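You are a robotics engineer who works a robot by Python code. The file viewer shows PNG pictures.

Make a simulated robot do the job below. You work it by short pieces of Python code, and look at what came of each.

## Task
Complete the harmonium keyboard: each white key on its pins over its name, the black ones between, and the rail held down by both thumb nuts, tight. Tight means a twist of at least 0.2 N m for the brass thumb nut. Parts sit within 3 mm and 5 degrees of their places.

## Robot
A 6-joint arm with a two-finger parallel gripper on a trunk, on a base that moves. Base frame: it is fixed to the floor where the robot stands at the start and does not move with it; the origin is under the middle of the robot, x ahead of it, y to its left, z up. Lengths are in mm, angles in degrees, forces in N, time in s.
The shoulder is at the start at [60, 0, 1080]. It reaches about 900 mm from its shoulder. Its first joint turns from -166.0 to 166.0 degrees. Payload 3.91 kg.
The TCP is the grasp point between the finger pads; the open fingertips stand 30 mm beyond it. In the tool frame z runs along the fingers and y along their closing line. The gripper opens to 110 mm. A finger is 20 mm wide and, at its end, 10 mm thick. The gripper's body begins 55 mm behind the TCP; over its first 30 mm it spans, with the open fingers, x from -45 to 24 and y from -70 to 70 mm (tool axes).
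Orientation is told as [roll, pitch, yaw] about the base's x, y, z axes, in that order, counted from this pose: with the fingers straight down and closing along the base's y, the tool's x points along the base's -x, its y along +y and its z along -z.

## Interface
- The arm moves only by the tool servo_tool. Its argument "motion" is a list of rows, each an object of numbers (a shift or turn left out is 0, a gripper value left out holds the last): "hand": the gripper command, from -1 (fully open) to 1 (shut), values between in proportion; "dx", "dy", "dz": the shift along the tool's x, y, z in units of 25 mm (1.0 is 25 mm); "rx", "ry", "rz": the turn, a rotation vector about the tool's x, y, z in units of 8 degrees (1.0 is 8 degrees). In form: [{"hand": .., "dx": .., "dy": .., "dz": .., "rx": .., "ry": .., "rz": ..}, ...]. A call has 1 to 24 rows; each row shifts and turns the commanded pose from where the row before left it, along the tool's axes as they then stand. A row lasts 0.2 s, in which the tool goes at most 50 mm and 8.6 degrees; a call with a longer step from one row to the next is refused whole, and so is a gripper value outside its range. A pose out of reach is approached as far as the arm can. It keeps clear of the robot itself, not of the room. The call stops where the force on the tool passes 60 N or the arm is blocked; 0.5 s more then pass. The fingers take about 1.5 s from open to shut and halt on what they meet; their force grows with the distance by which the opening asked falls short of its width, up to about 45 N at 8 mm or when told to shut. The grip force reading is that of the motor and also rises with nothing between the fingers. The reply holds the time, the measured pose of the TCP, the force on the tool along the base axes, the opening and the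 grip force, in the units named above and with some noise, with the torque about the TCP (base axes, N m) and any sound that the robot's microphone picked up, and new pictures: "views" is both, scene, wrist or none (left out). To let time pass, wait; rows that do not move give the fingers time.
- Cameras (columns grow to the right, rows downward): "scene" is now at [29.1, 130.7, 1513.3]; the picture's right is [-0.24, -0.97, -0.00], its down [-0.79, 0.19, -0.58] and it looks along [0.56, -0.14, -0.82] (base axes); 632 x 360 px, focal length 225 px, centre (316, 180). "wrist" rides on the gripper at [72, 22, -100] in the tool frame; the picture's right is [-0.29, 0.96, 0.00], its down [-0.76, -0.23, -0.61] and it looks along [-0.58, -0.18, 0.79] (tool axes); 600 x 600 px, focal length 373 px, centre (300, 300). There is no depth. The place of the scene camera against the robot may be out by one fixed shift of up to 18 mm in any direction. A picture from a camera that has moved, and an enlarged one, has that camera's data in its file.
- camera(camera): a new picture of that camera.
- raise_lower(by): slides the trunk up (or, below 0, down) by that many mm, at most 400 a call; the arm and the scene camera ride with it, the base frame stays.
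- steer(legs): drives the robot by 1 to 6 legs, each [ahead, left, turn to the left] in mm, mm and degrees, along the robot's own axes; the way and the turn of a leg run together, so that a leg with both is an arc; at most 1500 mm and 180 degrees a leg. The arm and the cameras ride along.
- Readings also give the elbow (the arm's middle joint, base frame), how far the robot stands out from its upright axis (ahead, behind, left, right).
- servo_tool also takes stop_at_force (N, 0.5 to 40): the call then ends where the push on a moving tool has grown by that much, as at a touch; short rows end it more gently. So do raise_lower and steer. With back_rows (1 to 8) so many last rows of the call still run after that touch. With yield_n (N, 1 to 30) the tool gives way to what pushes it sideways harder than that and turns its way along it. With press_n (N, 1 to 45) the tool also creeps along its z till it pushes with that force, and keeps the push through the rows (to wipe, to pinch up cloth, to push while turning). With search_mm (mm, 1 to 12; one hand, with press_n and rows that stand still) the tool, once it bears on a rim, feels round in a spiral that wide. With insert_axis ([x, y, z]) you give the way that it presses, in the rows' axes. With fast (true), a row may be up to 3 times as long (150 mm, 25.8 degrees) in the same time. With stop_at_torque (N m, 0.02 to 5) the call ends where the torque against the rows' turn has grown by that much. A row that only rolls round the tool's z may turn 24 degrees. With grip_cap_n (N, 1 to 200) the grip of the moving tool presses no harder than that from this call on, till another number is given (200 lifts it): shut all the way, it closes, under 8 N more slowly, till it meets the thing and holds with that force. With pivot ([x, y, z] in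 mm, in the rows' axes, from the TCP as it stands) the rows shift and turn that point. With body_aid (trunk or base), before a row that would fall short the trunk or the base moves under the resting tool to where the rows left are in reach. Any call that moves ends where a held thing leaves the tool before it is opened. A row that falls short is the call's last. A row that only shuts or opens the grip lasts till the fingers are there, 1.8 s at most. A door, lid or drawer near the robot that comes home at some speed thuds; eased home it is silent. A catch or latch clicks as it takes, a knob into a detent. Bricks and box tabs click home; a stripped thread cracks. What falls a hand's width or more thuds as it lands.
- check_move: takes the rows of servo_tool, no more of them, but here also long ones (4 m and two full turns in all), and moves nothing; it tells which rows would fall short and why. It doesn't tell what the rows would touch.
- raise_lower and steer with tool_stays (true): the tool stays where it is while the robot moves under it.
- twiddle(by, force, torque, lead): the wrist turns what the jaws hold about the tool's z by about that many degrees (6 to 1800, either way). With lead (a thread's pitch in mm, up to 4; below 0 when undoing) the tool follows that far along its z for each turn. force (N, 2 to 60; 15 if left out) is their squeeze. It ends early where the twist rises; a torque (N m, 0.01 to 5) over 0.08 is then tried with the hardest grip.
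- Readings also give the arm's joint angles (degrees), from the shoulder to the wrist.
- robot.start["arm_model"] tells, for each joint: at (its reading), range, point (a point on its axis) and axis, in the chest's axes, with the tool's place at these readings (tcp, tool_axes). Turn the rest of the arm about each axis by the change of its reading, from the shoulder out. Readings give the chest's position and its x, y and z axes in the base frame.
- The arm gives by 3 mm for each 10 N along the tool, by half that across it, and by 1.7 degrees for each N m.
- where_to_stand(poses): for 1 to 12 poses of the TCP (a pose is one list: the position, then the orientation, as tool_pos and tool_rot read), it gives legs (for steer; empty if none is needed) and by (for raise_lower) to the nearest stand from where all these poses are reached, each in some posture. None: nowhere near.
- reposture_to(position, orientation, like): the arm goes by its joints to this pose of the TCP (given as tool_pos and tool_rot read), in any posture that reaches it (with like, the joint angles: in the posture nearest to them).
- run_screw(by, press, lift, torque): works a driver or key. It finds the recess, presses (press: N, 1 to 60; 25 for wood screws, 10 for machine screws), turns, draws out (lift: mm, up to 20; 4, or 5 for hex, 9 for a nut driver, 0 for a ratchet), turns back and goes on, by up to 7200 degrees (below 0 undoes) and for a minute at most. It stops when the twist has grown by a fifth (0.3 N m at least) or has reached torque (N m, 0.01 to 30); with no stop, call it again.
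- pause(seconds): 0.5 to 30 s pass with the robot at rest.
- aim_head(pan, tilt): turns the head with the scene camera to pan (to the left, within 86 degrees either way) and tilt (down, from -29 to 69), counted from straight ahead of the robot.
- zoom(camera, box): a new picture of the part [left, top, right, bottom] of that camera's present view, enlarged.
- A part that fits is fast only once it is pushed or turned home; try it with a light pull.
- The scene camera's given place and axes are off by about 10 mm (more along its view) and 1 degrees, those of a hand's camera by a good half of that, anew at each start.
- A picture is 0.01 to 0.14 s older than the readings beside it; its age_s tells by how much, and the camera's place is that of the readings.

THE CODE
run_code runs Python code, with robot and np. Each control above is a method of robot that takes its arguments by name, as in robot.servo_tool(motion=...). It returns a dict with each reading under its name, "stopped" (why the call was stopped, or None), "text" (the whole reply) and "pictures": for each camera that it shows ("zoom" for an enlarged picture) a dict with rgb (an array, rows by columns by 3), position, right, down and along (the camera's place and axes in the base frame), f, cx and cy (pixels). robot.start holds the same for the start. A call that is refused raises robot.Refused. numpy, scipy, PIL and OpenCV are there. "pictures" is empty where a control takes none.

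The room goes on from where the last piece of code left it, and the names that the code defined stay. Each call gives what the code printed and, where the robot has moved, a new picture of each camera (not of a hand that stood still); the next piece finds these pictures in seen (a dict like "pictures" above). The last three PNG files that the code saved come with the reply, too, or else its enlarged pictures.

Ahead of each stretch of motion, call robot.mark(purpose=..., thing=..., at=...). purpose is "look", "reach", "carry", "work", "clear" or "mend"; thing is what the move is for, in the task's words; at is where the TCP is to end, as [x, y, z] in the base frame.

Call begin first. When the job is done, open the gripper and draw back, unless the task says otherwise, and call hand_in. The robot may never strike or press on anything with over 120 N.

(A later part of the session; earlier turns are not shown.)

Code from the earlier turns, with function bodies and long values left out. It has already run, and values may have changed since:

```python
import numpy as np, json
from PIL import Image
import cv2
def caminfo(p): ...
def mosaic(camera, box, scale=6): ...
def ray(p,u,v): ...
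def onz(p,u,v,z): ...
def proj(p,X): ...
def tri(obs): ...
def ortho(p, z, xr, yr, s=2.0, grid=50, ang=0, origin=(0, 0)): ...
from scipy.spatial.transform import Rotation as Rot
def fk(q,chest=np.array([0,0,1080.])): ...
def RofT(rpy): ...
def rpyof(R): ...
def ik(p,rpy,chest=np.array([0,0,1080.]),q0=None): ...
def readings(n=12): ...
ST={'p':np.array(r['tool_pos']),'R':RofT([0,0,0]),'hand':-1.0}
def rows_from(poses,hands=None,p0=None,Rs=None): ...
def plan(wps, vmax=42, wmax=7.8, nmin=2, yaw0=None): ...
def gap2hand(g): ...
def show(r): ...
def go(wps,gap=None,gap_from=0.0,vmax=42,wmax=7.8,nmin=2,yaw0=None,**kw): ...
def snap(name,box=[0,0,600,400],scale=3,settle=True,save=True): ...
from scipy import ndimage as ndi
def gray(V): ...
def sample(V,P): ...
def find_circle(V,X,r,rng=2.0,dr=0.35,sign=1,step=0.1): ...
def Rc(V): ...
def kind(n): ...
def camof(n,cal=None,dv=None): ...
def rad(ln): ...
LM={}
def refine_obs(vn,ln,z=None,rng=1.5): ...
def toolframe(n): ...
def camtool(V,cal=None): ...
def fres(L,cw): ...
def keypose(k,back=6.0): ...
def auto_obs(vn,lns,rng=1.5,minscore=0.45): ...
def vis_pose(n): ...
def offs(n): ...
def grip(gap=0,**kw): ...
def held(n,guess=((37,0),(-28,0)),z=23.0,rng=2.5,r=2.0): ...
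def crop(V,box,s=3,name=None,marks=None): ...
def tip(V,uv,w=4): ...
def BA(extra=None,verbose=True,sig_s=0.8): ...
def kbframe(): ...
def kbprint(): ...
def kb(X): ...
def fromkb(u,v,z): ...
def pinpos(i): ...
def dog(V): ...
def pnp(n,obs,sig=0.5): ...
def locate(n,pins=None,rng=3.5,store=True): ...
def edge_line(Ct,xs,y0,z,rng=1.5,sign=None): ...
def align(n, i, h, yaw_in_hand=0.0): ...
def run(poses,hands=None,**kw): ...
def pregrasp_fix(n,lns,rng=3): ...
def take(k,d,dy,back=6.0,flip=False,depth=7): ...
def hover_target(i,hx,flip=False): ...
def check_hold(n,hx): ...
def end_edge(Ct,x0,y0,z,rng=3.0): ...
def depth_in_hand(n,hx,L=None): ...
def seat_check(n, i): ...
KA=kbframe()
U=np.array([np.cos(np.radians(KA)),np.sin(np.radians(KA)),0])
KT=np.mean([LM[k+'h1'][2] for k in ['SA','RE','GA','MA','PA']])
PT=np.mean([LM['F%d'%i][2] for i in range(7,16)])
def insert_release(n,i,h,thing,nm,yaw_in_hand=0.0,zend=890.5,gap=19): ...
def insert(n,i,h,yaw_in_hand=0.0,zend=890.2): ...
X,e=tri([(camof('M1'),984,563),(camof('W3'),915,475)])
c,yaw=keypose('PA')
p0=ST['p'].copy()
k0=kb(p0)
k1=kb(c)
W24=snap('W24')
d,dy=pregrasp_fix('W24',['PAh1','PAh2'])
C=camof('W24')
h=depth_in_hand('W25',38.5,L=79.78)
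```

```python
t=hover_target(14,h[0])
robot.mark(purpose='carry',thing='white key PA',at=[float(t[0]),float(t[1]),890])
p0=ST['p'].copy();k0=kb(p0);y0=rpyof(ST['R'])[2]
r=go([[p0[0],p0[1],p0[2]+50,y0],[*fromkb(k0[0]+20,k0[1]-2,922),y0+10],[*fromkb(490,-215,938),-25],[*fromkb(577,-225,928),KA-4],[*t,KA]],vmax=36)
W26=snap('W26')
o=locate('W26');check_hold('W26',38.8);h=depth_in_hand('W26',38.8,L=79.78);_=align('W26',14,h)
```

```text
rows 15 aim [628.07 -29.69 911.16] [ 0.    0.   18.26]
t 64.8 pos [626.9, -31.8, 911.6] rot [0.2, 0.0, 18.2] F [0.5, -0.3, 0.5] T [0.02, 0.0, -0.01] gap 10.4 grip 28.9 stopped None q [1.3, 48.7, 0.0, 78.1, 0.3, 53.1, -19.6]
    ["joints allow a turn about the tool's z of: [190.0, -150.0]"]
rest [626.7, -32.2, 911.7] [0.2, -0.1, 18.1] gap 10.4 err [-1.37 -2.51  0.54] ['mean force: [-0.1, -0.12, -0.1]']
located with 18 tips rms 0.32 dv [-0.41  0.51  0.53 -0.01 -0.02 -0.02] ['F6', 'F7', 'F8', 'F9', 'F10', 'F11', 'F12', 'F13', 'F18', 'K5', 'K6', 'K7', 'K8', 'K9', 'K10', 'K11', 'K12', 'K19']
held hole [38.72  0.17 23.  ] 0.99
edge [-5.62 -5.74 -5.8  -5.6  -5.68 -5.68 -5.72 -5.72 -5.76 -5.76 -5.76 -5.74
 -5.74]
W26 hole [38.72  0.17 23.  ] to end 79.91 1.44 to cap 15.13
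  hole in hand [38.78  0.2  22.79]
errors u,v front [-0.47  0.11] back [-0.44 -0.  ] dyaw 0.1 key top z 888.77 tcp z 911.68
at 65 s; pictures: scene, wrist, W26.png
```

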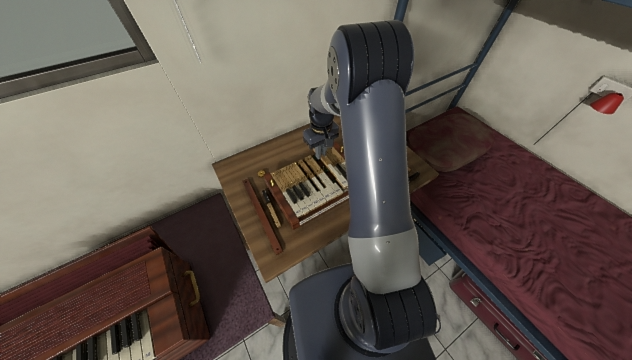

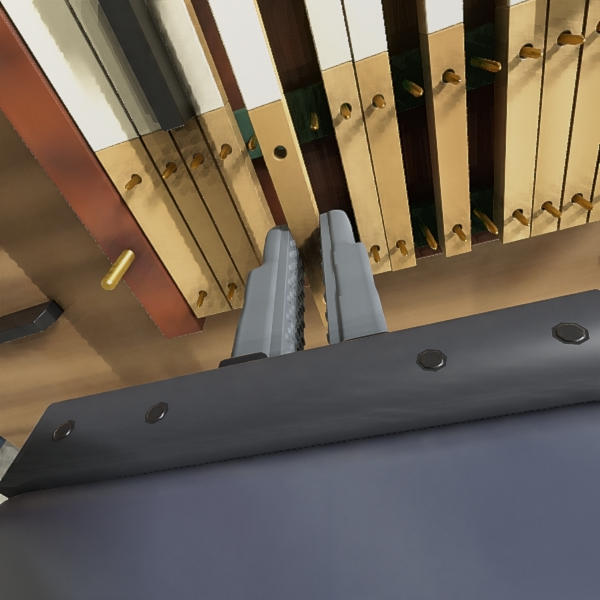

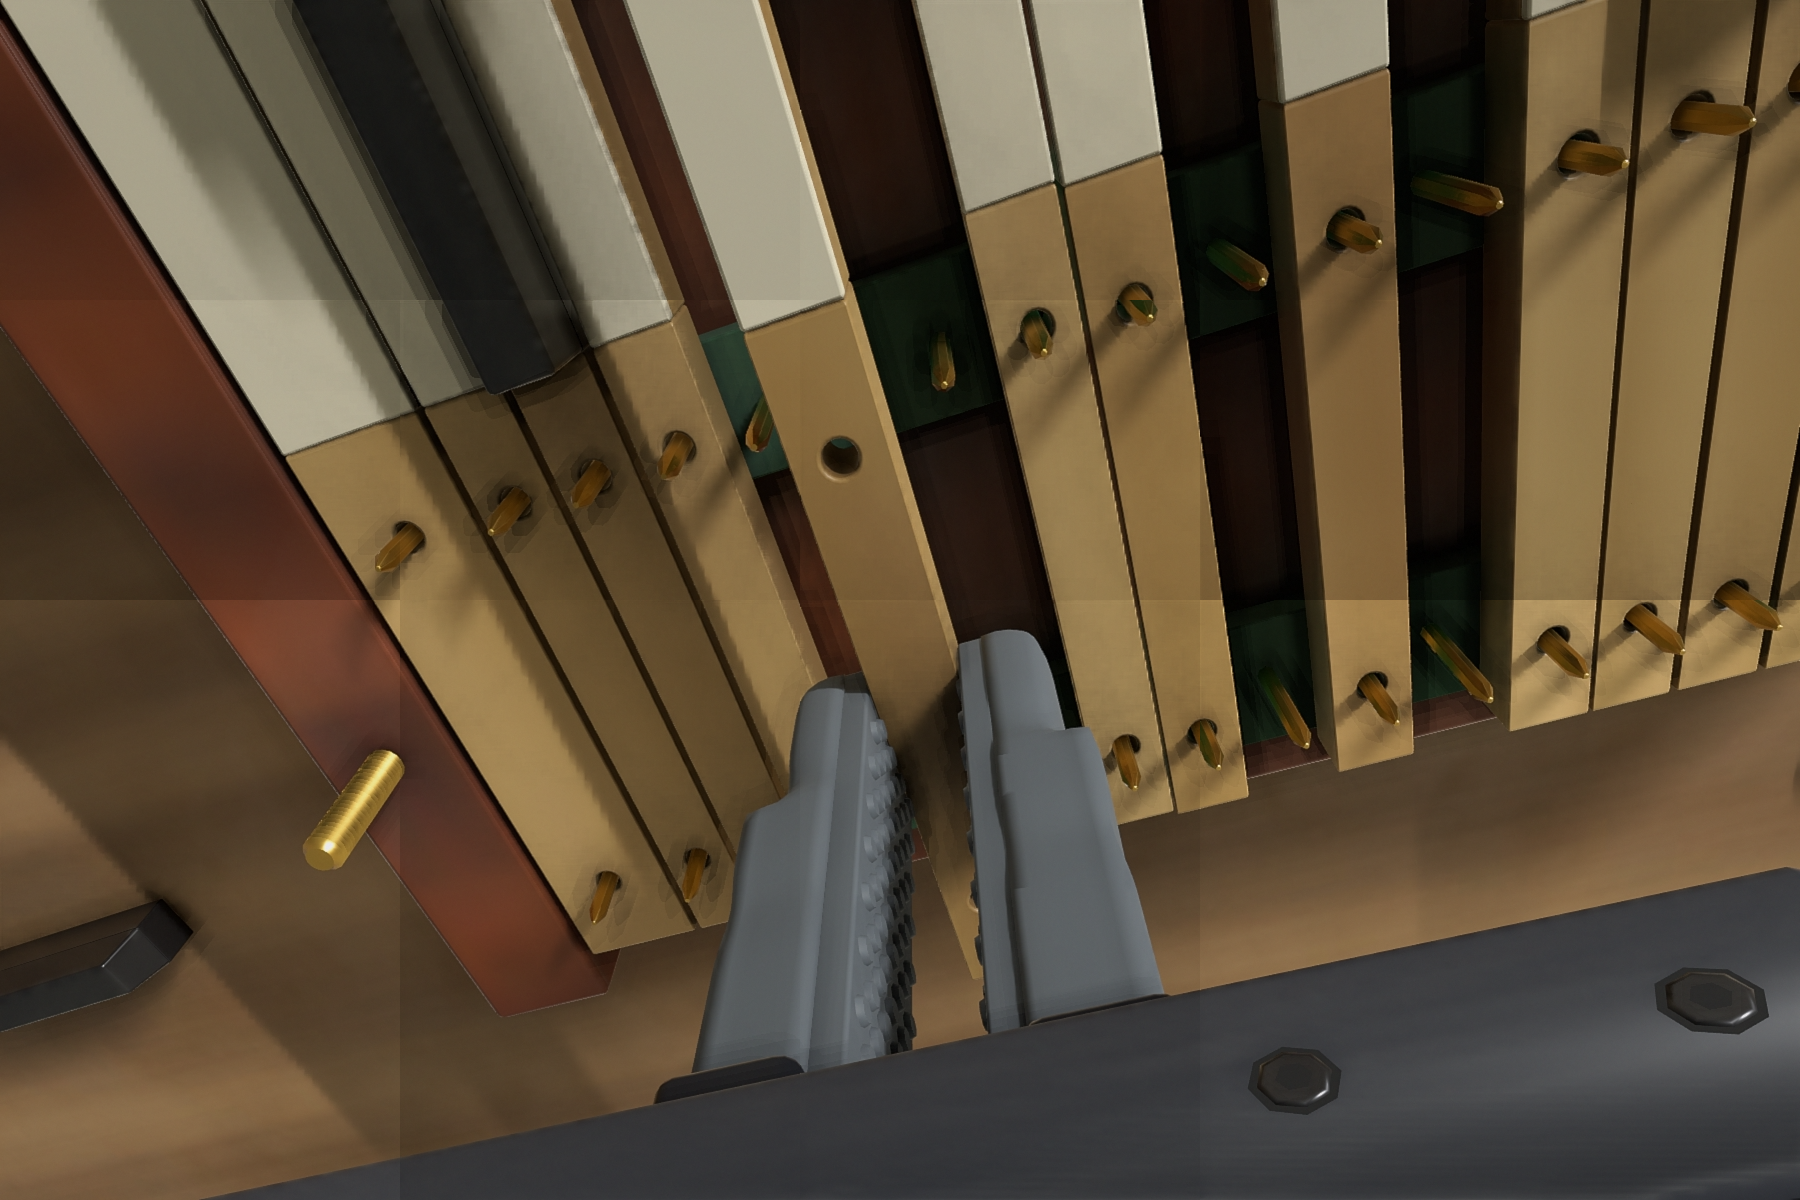

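```python
insert_release('W26',14,h,'white key PA','W27',yaw_in_hand=-0.05)
S27=mosaic('scene',[262,135,366,235]);Image.fromarray(cv2.resize(S27['rgb'],None,fx=1.6,fy=1.6,interpolation=cv2.INTER_CUBIC)).save('s.png')
```

```text
errors u,v front [-0.47  0.11] back [-0.44  0.06] dyaw 0.05 key top z 888.77 tcp z 911.68
aim [628.53 -29.63 890.5 ]
t 67.0 pos [627.7, -31.1, 890.9] rot [0.2, -0.1, 18.1] F [1.6, 1.0, 0.6] T [0.03, -0.03, 0.03] gap 10.4 grip 28.4 stopped None q [1.3, 50.9, 0.0, 78.5, 0.3, 50.5, -19.6]
    ["joints allow a turn about the tool's z of: [190.0, -150.0]"]
t 67.6 pos [625.8, -30.9, 889.1] rot [0.2, -0.1, 18.6] F [0.0, 0.3, -0.1] T [-0.01, 0.0, 0.03] gap 19.3 grip 0.2 stopped None q [1.3, 51.0, 0.0, 78.6, 0.3, 50.4, -20.1]
    ['mean force: [0.63, 0.33, -0.06]', "joints allow a turn about the tool's z of: [190.0, -150.0]"]
located with 19 tips rms 0.35 dv [-0.26 -0.34 -0.02 -0.01 -0.09 -0.02] ['F7', 'F8', 'F9', 'F10', 'F11', 'F12', 'F13', 'F14', 'F15', 'F16', 'F17', 'F18', 'K6', 'K7', 'K8', 'K9', 'K10', 'K11', 'K14']
vis [ 585.82 -225.46  890.31] [ 0.19 -0.16 18.67] cmd [ 587.59 -225.09  890.5 ]
at 68 s; pictures: scene, wrist, W27.png, s.png
```

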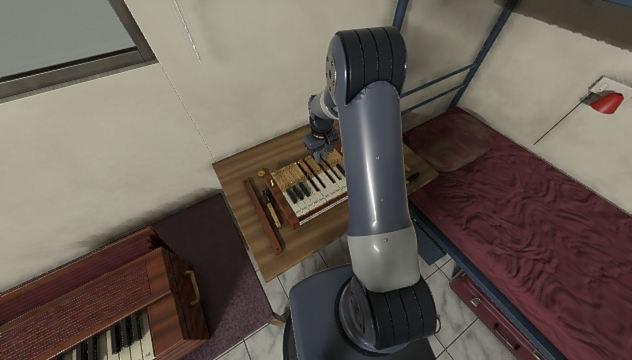

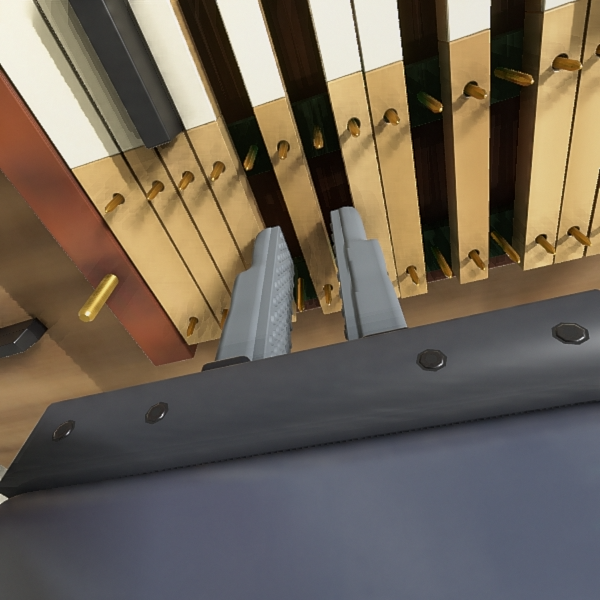

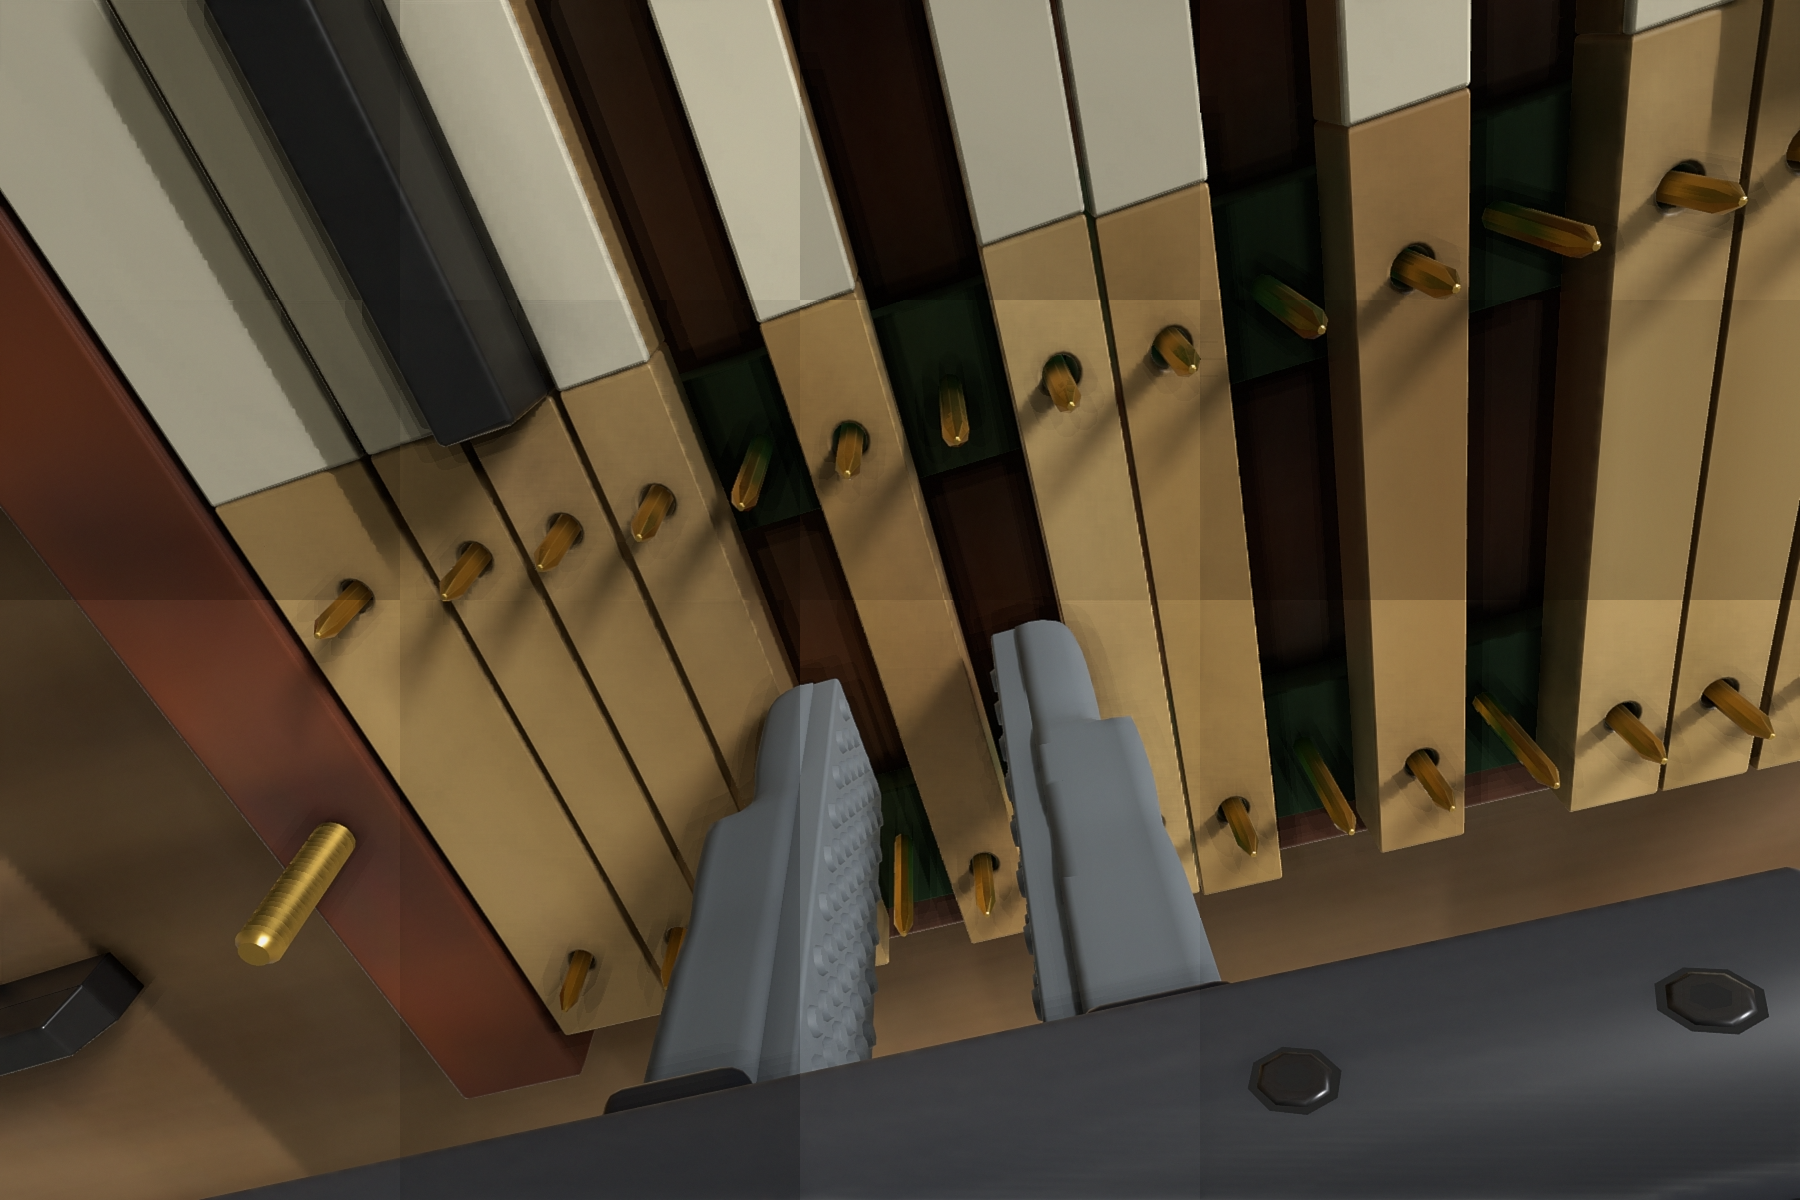

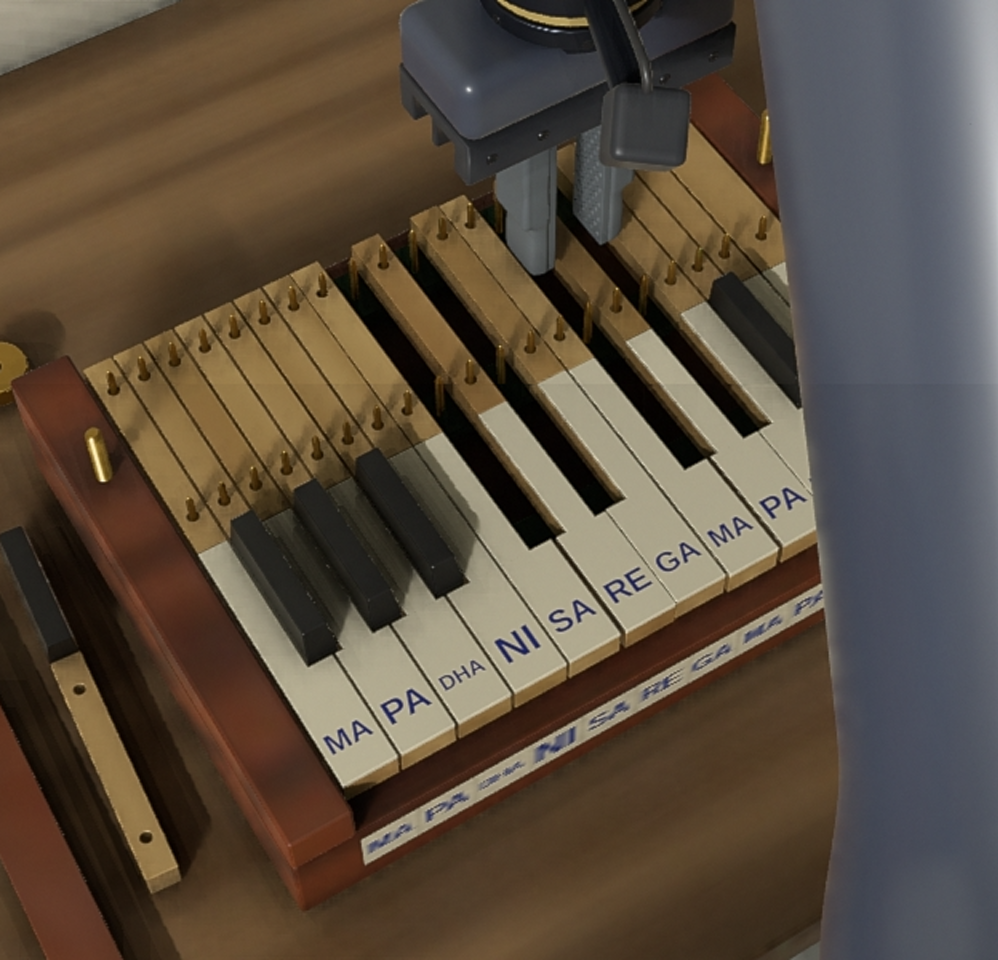

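```python
def onx(C,u,v,x):
    o,d=ray(C,u,v); return o+d*(x-o[0])/d[0]
Ct=camtool(W24)
for x in [10,0]:
    print('finger outer, x=',x,[ (onx(Ct,*uv,x)-[0,12.3,0]).round(1)[1:] for uv in [(1085,618),(1116,705),(1158,712),(1186,800),(1200,840),(1258,975)]])
    print(' other',[ (onx(Ct,*uv,x)+[0,12.3,0]).round(1)[1:] for uv in [(755,715),(733,805),(690,828),(672,925),(650,985),(618,1088)]])
# keyboard's left side
X,e=tri([(camof('W5'),463,1030),(camof('W8'),1712,745)]);print('base corner?',kb(X).round(1),e)
X,e=tri([(camof('M1'),379,477),(camof('W8'),1730,737)]);print('cheek top back-left corner',kb(X).round(1),e)
print('cheek edge',kb(onz(camof('W4'),1612,100,X[2])).round(1),kb(onz(camof('W4'),1612,500,X[2])).round(1))
print('W5 table line',kb(onz(camof('W5'),463,1030,799.8)).round(1),kb(onz(camof('W5'),0,405,799.8)).round(1))
for k in ['B1','B2','B3','B4']: c,yaw=keypose(k,0);print(k,c.round(1),round(yaw,1),kb(c).round(1))
print('rail',kb(LM['Rf']).round(1),kb(LM['Rb']).round(1))
def keywidth(n,k,ss):
    C=camof(n);a,b=LM[k+'h1'],LM[k+'h2'];u=(b-a)/65;w=np.array([-u[1],u[0],0])
    ys=np.arange(-9,9,0.03);P=a+np.array(ss)[:,None,None]*u+ys[None,:,None]*w
    g=sample(C,P).mean(0);d=np.abs(ndi.gaussian_filter1d(g,4,order=1))
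    m1=(ys>-7)&(ys<-5);m2=(ys>5)&(ys<7)
    print(n,k,ys[m1][np.argmax(d[m1])].round(2),ys[m2][np.argmax(d[m2])].round(2))
keywidth('W5','B1',np.arange(-10,40,2.));keywidth('W4','B1',np.arange(5,55,2.));keywidth('W11','B2',np.arange(5,40,2.));keywidth('W20','B3',np.arange(-10,20,2.));keywidth('W3','B4',np.arange(5,60,2.))
keywidth('W5','SA',np.arange(5,55,2.));keywidth('W20','MA',np.arange(5,55,2.))
```

```text
finger outer, x= 10 [array([10.3, 27.4]), array([10.8,  4. ]), array([14.8,  0.3]), array([ 14.4, -16.8]), array([ 14.4, -23.4]), array([ 15.1, -41.8])]
 other [array([-9.5, 25.6]), array([-9.7,  3.9]), array([-14.7,   1.2]), array([-13.7, -17. ]), array([-14.4, -25.9]), array([-14.8, -39.2])]
finger outer, x= 0 [array([11. , 48.8]), array([11.6, 21.7]), array([16.2, 17.3]), array([15.8, -2.5]), array([ 15.8, -10.1]), array([ 16.5, -31.5])]
 other [array([-15.9,  46.7]), array([-16.1,  21.5]), array([-21.9,  18.4]), array([-20.7,  -2.7]), array([-21.5, -13.1]), array([-22. , -28.4])]
base corner? [640.7  -5.3 827.1] [17.17, 17.17]
cheek top back-left corner [636.6 -16.  859.3] [0.09, 0.09]
cheek edge [468.8 -16.  859.3] [542.  -15.8 859.3]
W5 table line [640.4 -18.7 799.8] [504.6 -18.8 799.8]
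B1 [470.3 172.5 811.8] -166.1 [500.6  16.4 811.8]
B2 [ 768.3 -311.1  811.8] -69.4 [ 632.1 -536.2  811.8]
B3 [ 579.2 -347.6  811.8] -160.8 [ 441.1 -511.6  811.8]
B4 [ 478.2 -288.1  811.8] 109.2 [ 363.9 -423.5  811.8]
rail [386.5  57.6 812.8] [677.5  46.9 810.8]
W5 B1 -5.58 6.06
W4 B1 -5.61 5.82
W11 B2 -5.58 5.94
W20 B3 -5.16 6.0
W3 B4 -5.85 6.99
W5 SA -6.33 6.69
W20 MA -6.0 6.36
at 68 s; pictures: none, as the robot has not moved
```

```python
c,yaw=keypose('B1',-2.0);yaw+=180;print(c,yaw)
robot.mark(purpose='reach',thing='black key (left of the keyboard)',at=[float(c[0]),float(c[1]),float(KT+23)])
p0=ST['p'].copy();k0=kb(p0);k1=kb(c)
r=go([[*fromkb(k0[0]-1,k0[1]+4,p0[2]+24),KA],[*fromkb(545,-110,935),16],[*fromkb(k1[0]+2,k1[1]-3,922),yaw],[c[0],c[1],898,yaw],[c[0],c[1],896,yaw]],gap=22,gap_from=0.2)
W28=snap('W28')
d,dy=pregrasp_fix('W28',['B1h1','B1h2'])
```

```text
[472.1966274  172.97198094 811.77406585] 13.921240059896746
rows 9 aim [472.2  172.97 896.  ] [ 0.    0.   13.92]
t 70.4 pos [470.5, 171.3, 894.5] rot [0.0, -0.1, 14.0] F [-0.3, -0.2, -0.2] T [0.02, 0.0, 0.01] gap 22.3 grip 0.1 stopped None q [-28.7, 39.5, 0.0, 101.4, 0.1, 39.0, 14.6]
    ["joints allow a turn about the tool's z of: [150.0, -180.0]"]
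rest [470.3, 171.2, 894.4] [0.0, -0.1, 14.0] gap 22.3 err [-1.9  -1.77 -1.6 ] ['mean force: [-0.08, 0.01, 0.41]']
B1h1 score 0.95 shift [0.2 1. ] px [979. 727.]
B1h2 score 1.09 shift [0.46 0.86] px [877. 377.]
dv [-0.57 -0.72  0.56 -0.02 -0.   -0.11] {'B1h1': np.float64(0.25), 'B1h2': np.float64(0.18)}
cmd-vis [1.52 1.25 0.92] -0.08
at 71 s; pictures: scene, wrist, W28.png
```

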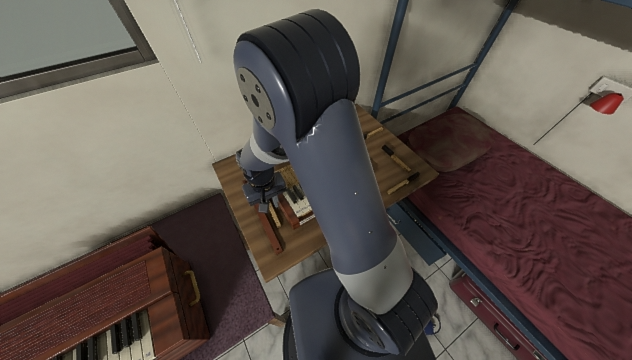

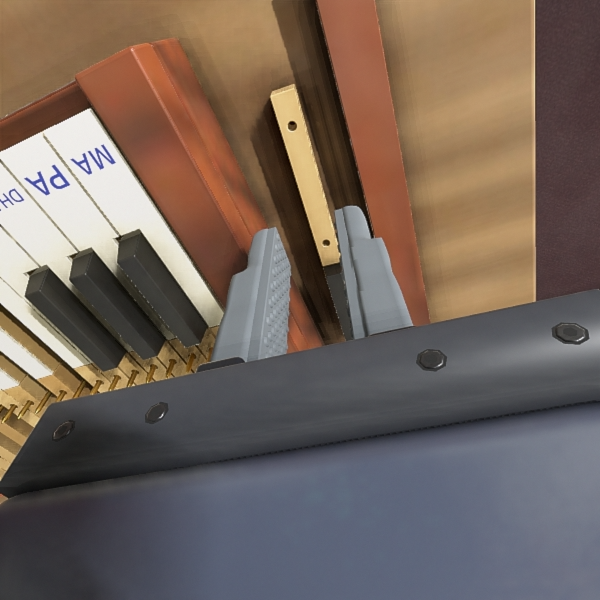

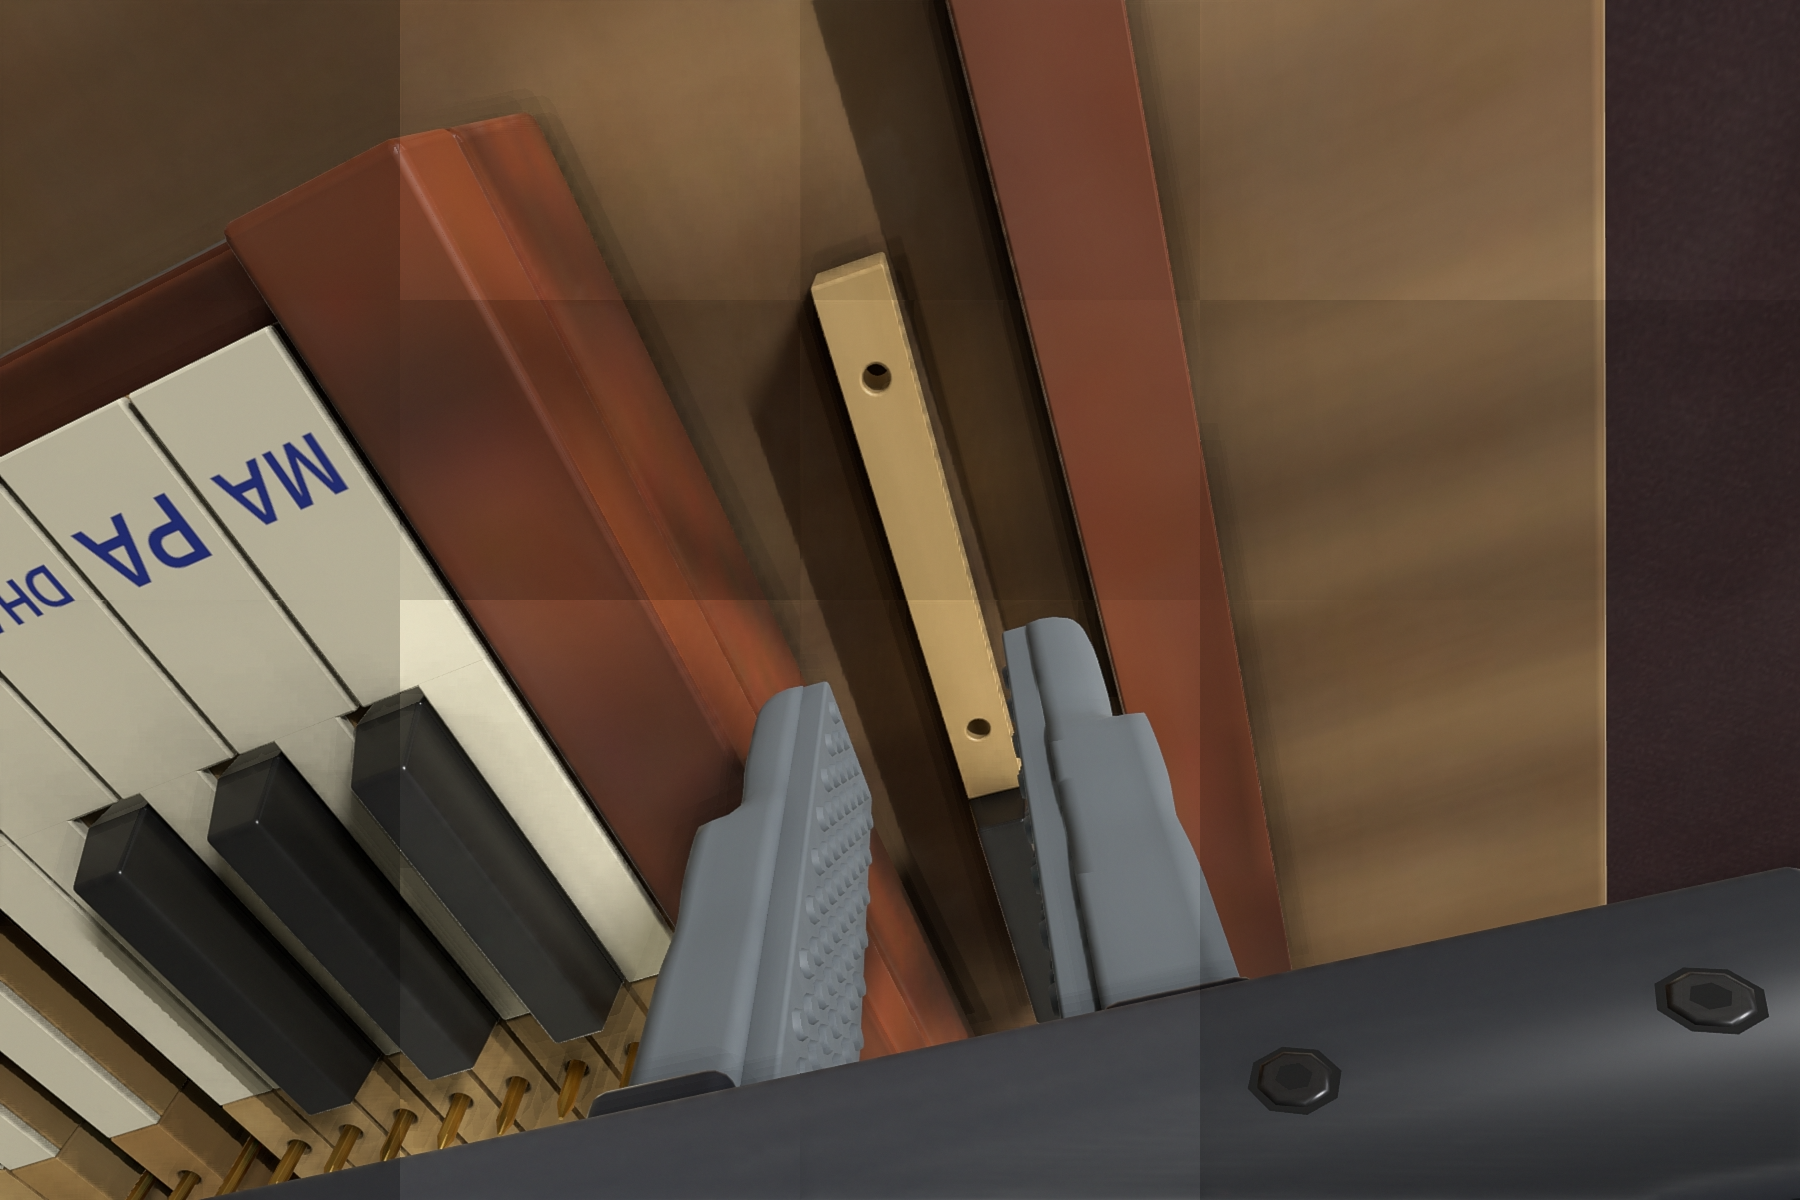

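```python
C=camof('W28');a,b=LM['B1h1'],LM['B1h2'];u=(b-a)/65
print('body edge from front hole',(onz(C,980,797.5,KT)-a)@u,'back end',(onz(C,848,276,KT)-a)@u)
d[2]=0.4; d[:2]*=0.85
r=take('B1',d,dy,back=-2.0,flip=True)
W29=snap('W29',settle=False)
h=depth_in_hand('W29',34.5,L=79.9)
```

```text
body edge from front hole -15.448079099687154 back end 79.59029413555828
aim [473.48 174.03 835.18]
t 73.7 pos [473.1, 173.4, 833.8] rot [-0.1, -0.3, 14.1] F [-0.7, 0.8, -0.2] T [-0.03, -0.02, 0.0] gap 10.5 grip 24.4 stopped None q [-29.0, 48.5, 0.0, 100.7, -0.3, 30.6, 15.1]
    ['mean force: [0.04, 0.13, -0.38]', "joints allow a turn about the tool's z of: [150.0, -180.0]"]
W29 hole [35.67  0.33 23.  ] to end 80.66 5.11 to cap 16.6
  hole in hand [36.01  0.5  21.78]
at 74 s; pictures: scene, wrist, W29.png
```

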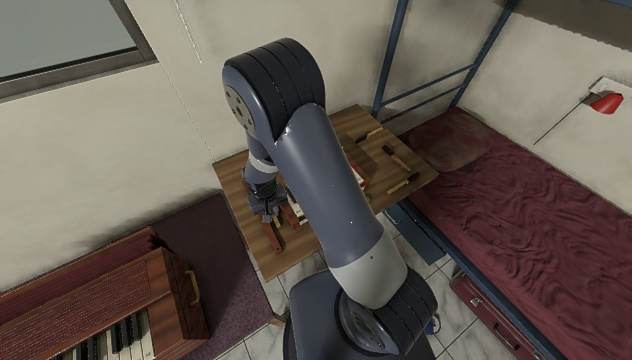

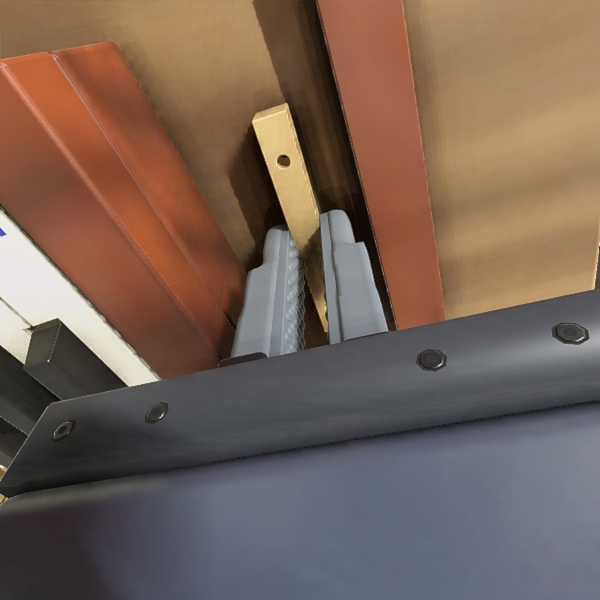

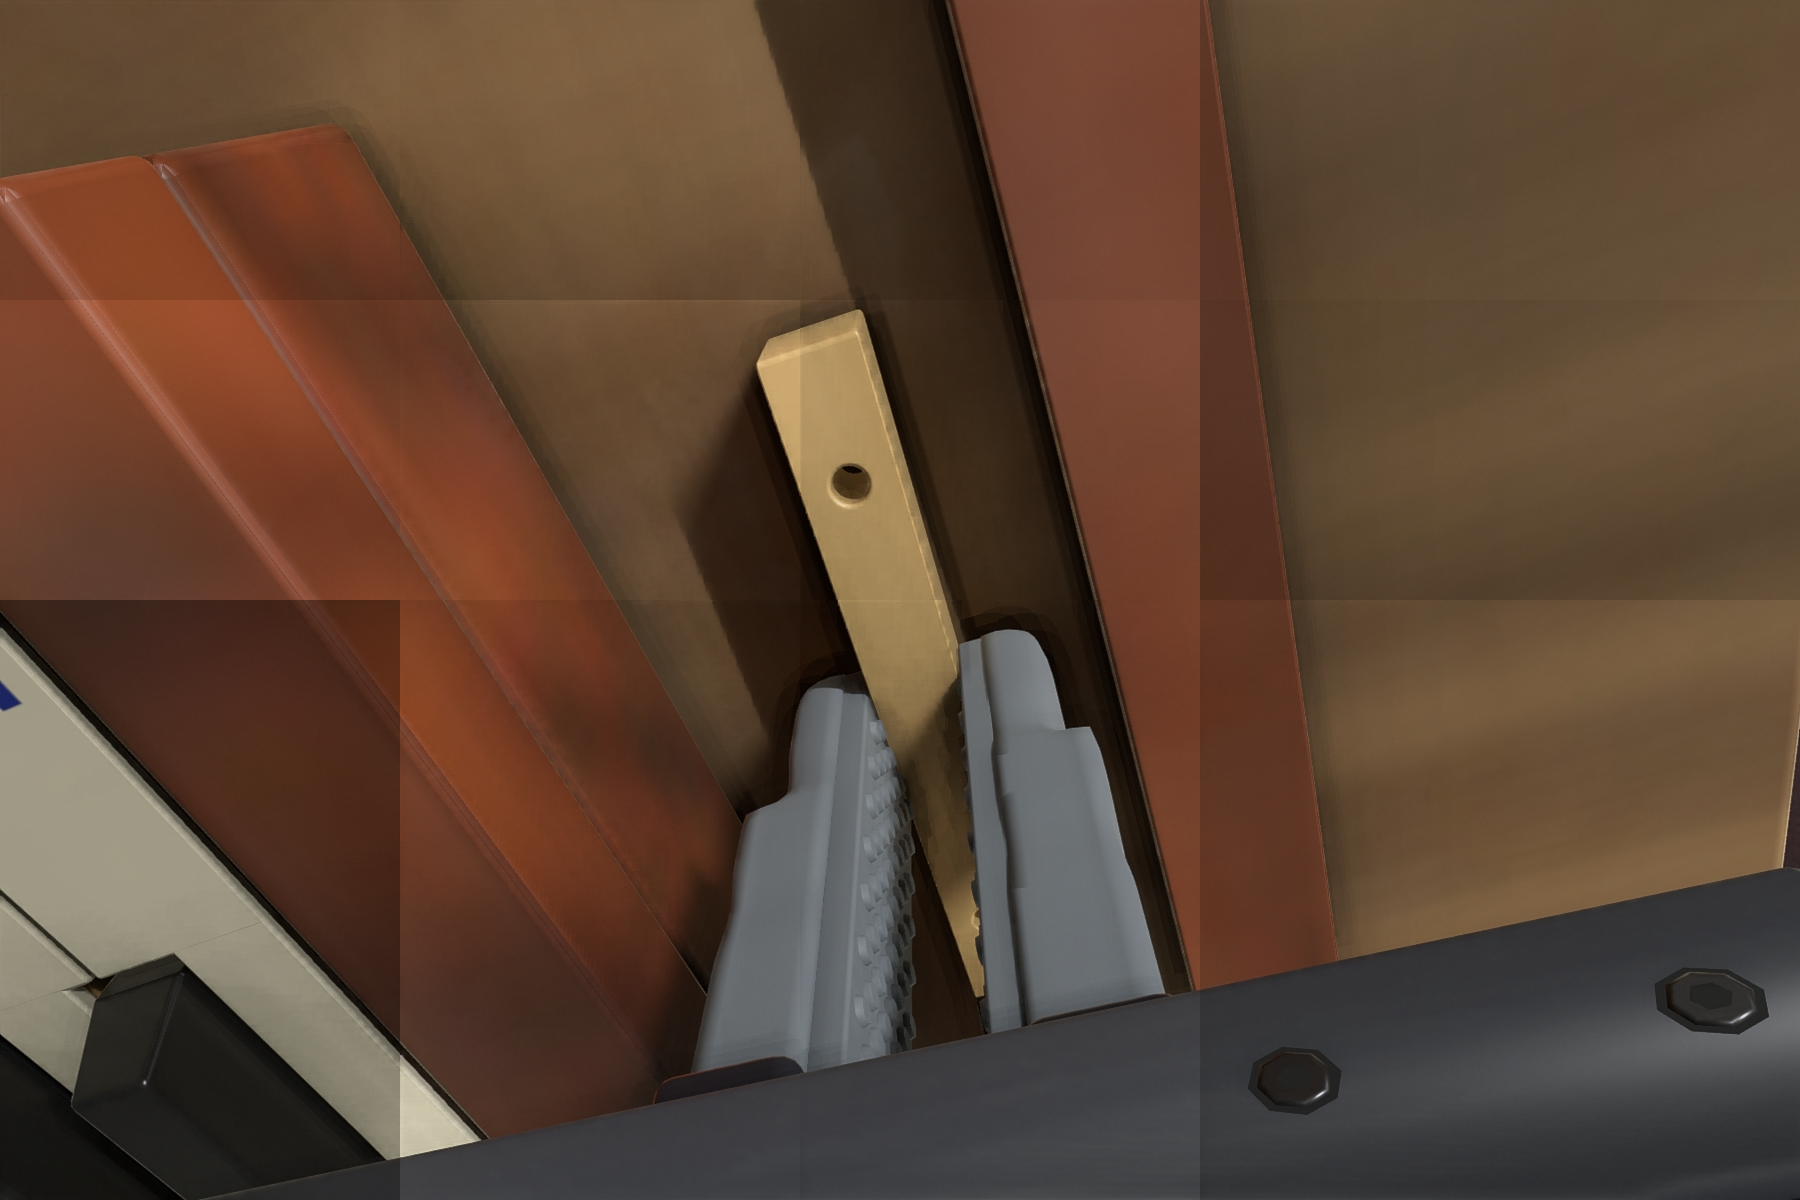

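```python
F,K=pinpos(13); t=K-U*35.8; t[2]=PT+41.5
robot.mark(purpose='carry',thing='black key (between MA and PA)',at=[float(t[0]),float(t[1]),890])
p0=ST['p'].copy();k0=kb(p0);y0=rpyof(ST['R'])[2];k1=kb(t)
wps=[[p0[0],p0[1],p0[2]+60,y0],[*fromkb(k0[0]+4,k0[1]-8,932),y0-10],[*fromkb(540,-100,942),-75],[*fromkb(k1[0]-3,k1[1]+8,930),KA-180+8],[*t,KA-180]]
poses=plan(wps,vmax=38,wmax=10.5);print(len(poses))
print(robot.check_move(motion=rows_from(poses))['text'])
r=go(wps,vmax=38,wmax=10.5,fast=True)
W30=snap('W30')
o=locate('W30');check_hold('W30',35.7);h=depth_in_hand('W30',35.7,L=80.4)
```

```text
21
every row is in reach
rows 21 aim [614.95 -20.81 911.16] [   0.      0.   -161.74]
t 78.4 pos [614.8, -20.0, 910.5] rot [0.2, -0.1, -161.7] F [0.1, 0.5, -0.6] T [-0.03, -0.01, 0.01] gap 10.5 grip 24.9 stopped None q [0.0, 47.3, 0.0, 81.3, -0.2, 51.4, 161.9]
    ["joints allow a turn about the tool's z of: [10.0, -330.0]"]
rest [613.7, -20.0, 911.4] [0.2, -0.3, -161.8] gap 10.5 err [-1.25  0.81  0.24] ['mean force: [-0.49, -0.12, -0.23]']
located with 22 tips rms 0.36 dv [ 0.51 -0.94  0.61  0.01 -0.01 -0.18] ['F0', 'F1', 'F2', 'F3', 'F4', 'F5', 'F6', 'F7', 'F8', 'F9', 'F18', 'K3', 'K4', 'K5', 'K6', 'K7', 'K8', 'K9', 'K10', 'K11', 'K12', 'K19']
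held hole [ 3.547e+01 -3.000e-02  2.300e+01] 1.01
edge [-5.8  -5.78 -6.02 -6.   -5.84 -5.92 -5.88 -5.86 -5.86 -5.86 -5.82 -5.82
 -5.8 ]
W30 hole [ 3.547e+01 -3.000e-02  2.300e+01] to end 80.6 8.32 to cap 16.78
  hole in hand [3.557e+01 2.000e-02 2.268e+01]
at 79 s; pictures: scene, wrist, W30.png
```

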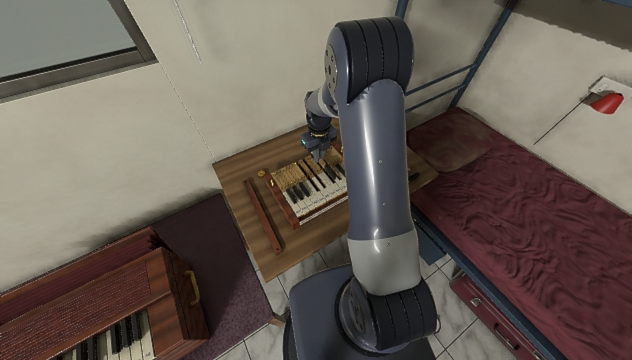

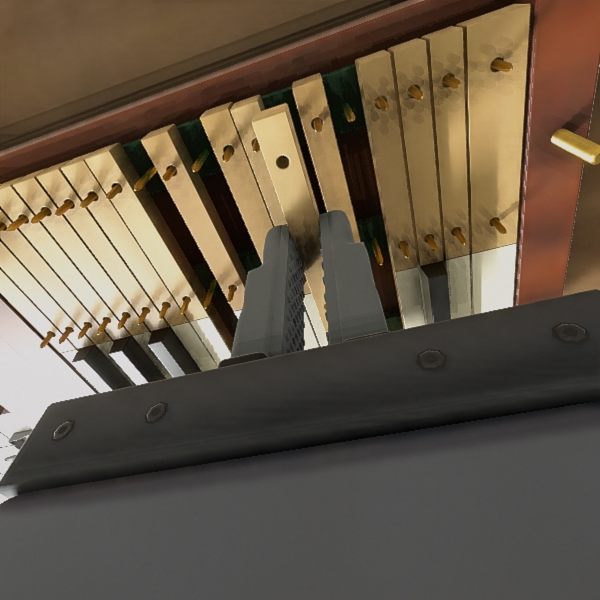

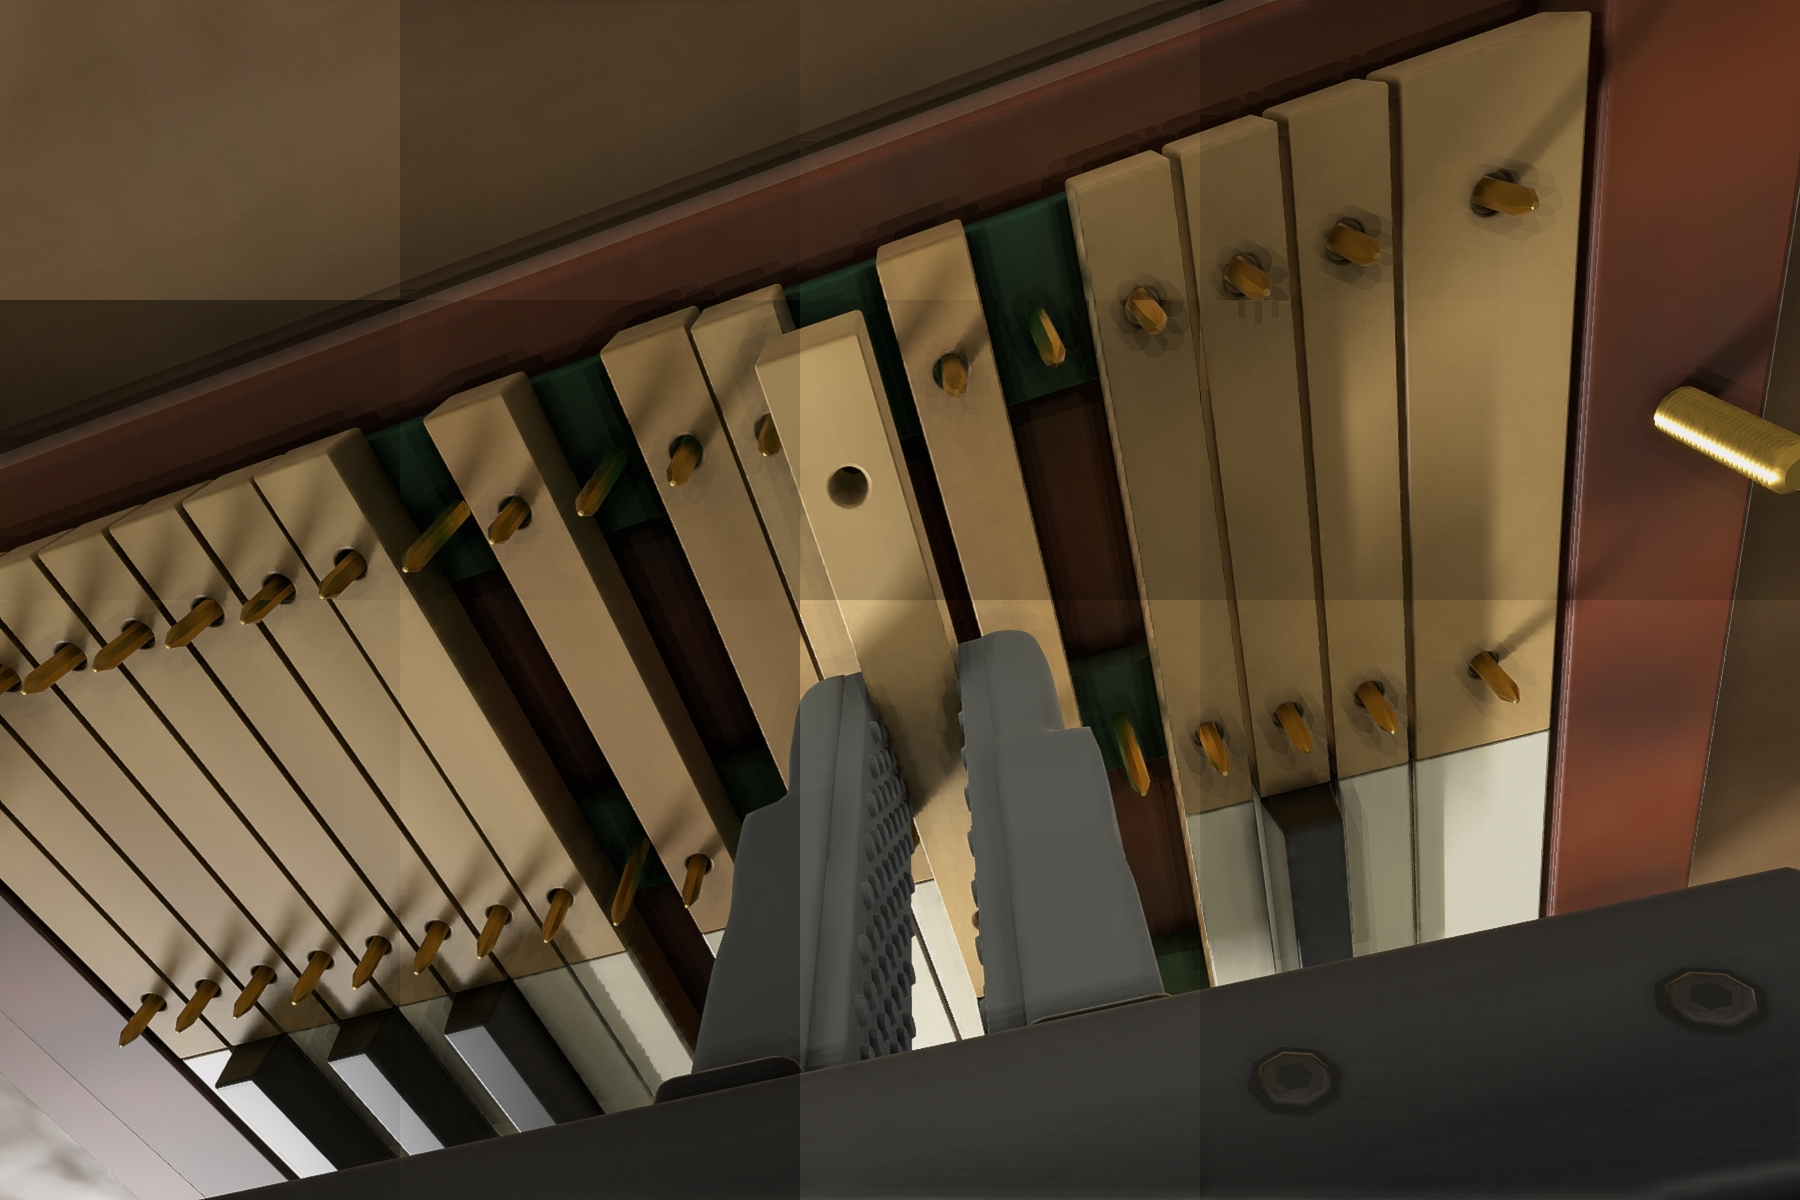

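```python
def align(n,i,h,yaw_in_hand=0.0):
    p,R=vis_pose(n); F,K=pinpos(i)
    a=np.radians(yaw_in_hand); h1=np.array(h); h2=h1-65*np.array([np.cos(a),np.sin(a),0])
    H1,H2=p+R@h1,p+R@h2
    if (H2-H1)@U<0: H1,H2=H2,H1
    dyaw=KA-np.degrees(np.arctan2(*(H2-H1)[[1,0]])); dyaw=(dyaw+180)%360-180
    Q=Rot.from_euler('z',dyaw,degrees=True).as_matrix()
    d=(F+K)/2+0.5*U-(p+Q@((H1+H2)/2-p)); d[2]=0
    print('errors u,v front',kb(H1-F)[:2].round(2),'back',kb(H2-K)[:2].round(2),'dyaw',round(dyaw,2),'key top z',round(H1[2],2),'tcp z',round(p[2],2))
    return d,dyaw,p
insert_release('W30',13,h,'black key (between MA and PA)','W31')
```

```text
errors u,v front [-1.32  0.9 ] back [-1.29  0.84] dyaw 0.07 key top z 888.88 tcp z 911.44
aim [616.94 -21.07 890.5 ]
t 80.7 pos [616.4, -20.8, 890.0] rot [-0.1, -0.2, -161.6] F [-0.7, 1.7, 0.1] T [0.05, 0.04, -0.06] gap 10.5 grip 24.2 stopped None q [0.3, 49.8, 0.0, 81.0, 0.2, 49.3, 161.2]
    ["joints allow a turn about the tool's z of: [10.0, -330.0]"]
t 81.9 pos [615.8, -22.5, 890.0] rot [-0.1, -0.2, -161.6] F [0.0, 0.5, 0.2] T [0.03, -0.02, 0.05] gap 18.3 grip 0.1 stopped None q [0.2, 49.8, 0.0, 81.1, 0.1, 49.2, 161.3]
    ['mean force: [-0.03, 0.54, -0.14]', "joints allow a turn about the tool's z of: [10.0, -330.0]"]
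located with 26 tips rms 0.46 dv [-0.47 -0.2   0.77 -0.01  0.05  0.01] ['F0', 'F1', 'F2', 'F3', 'F4', 'F5', 'F6', 'F7', 'F8', 'F9', 'F12', 'F13', 'F16', 'F17', 'F18', 'K5', 'K6', 'K7', 'K8', 'K9', 'K10', 'K11', 'K12', 'K13', 'K14', 'K19']
vis [ 577.88 -212.62  889.96] [-6.0000e-02 -1.4000e-01 -1.6153e+02] cmd [ 579.26 -213.33  890.5 ]
at 82 s; pictures: scene, wrist, W31.png
```

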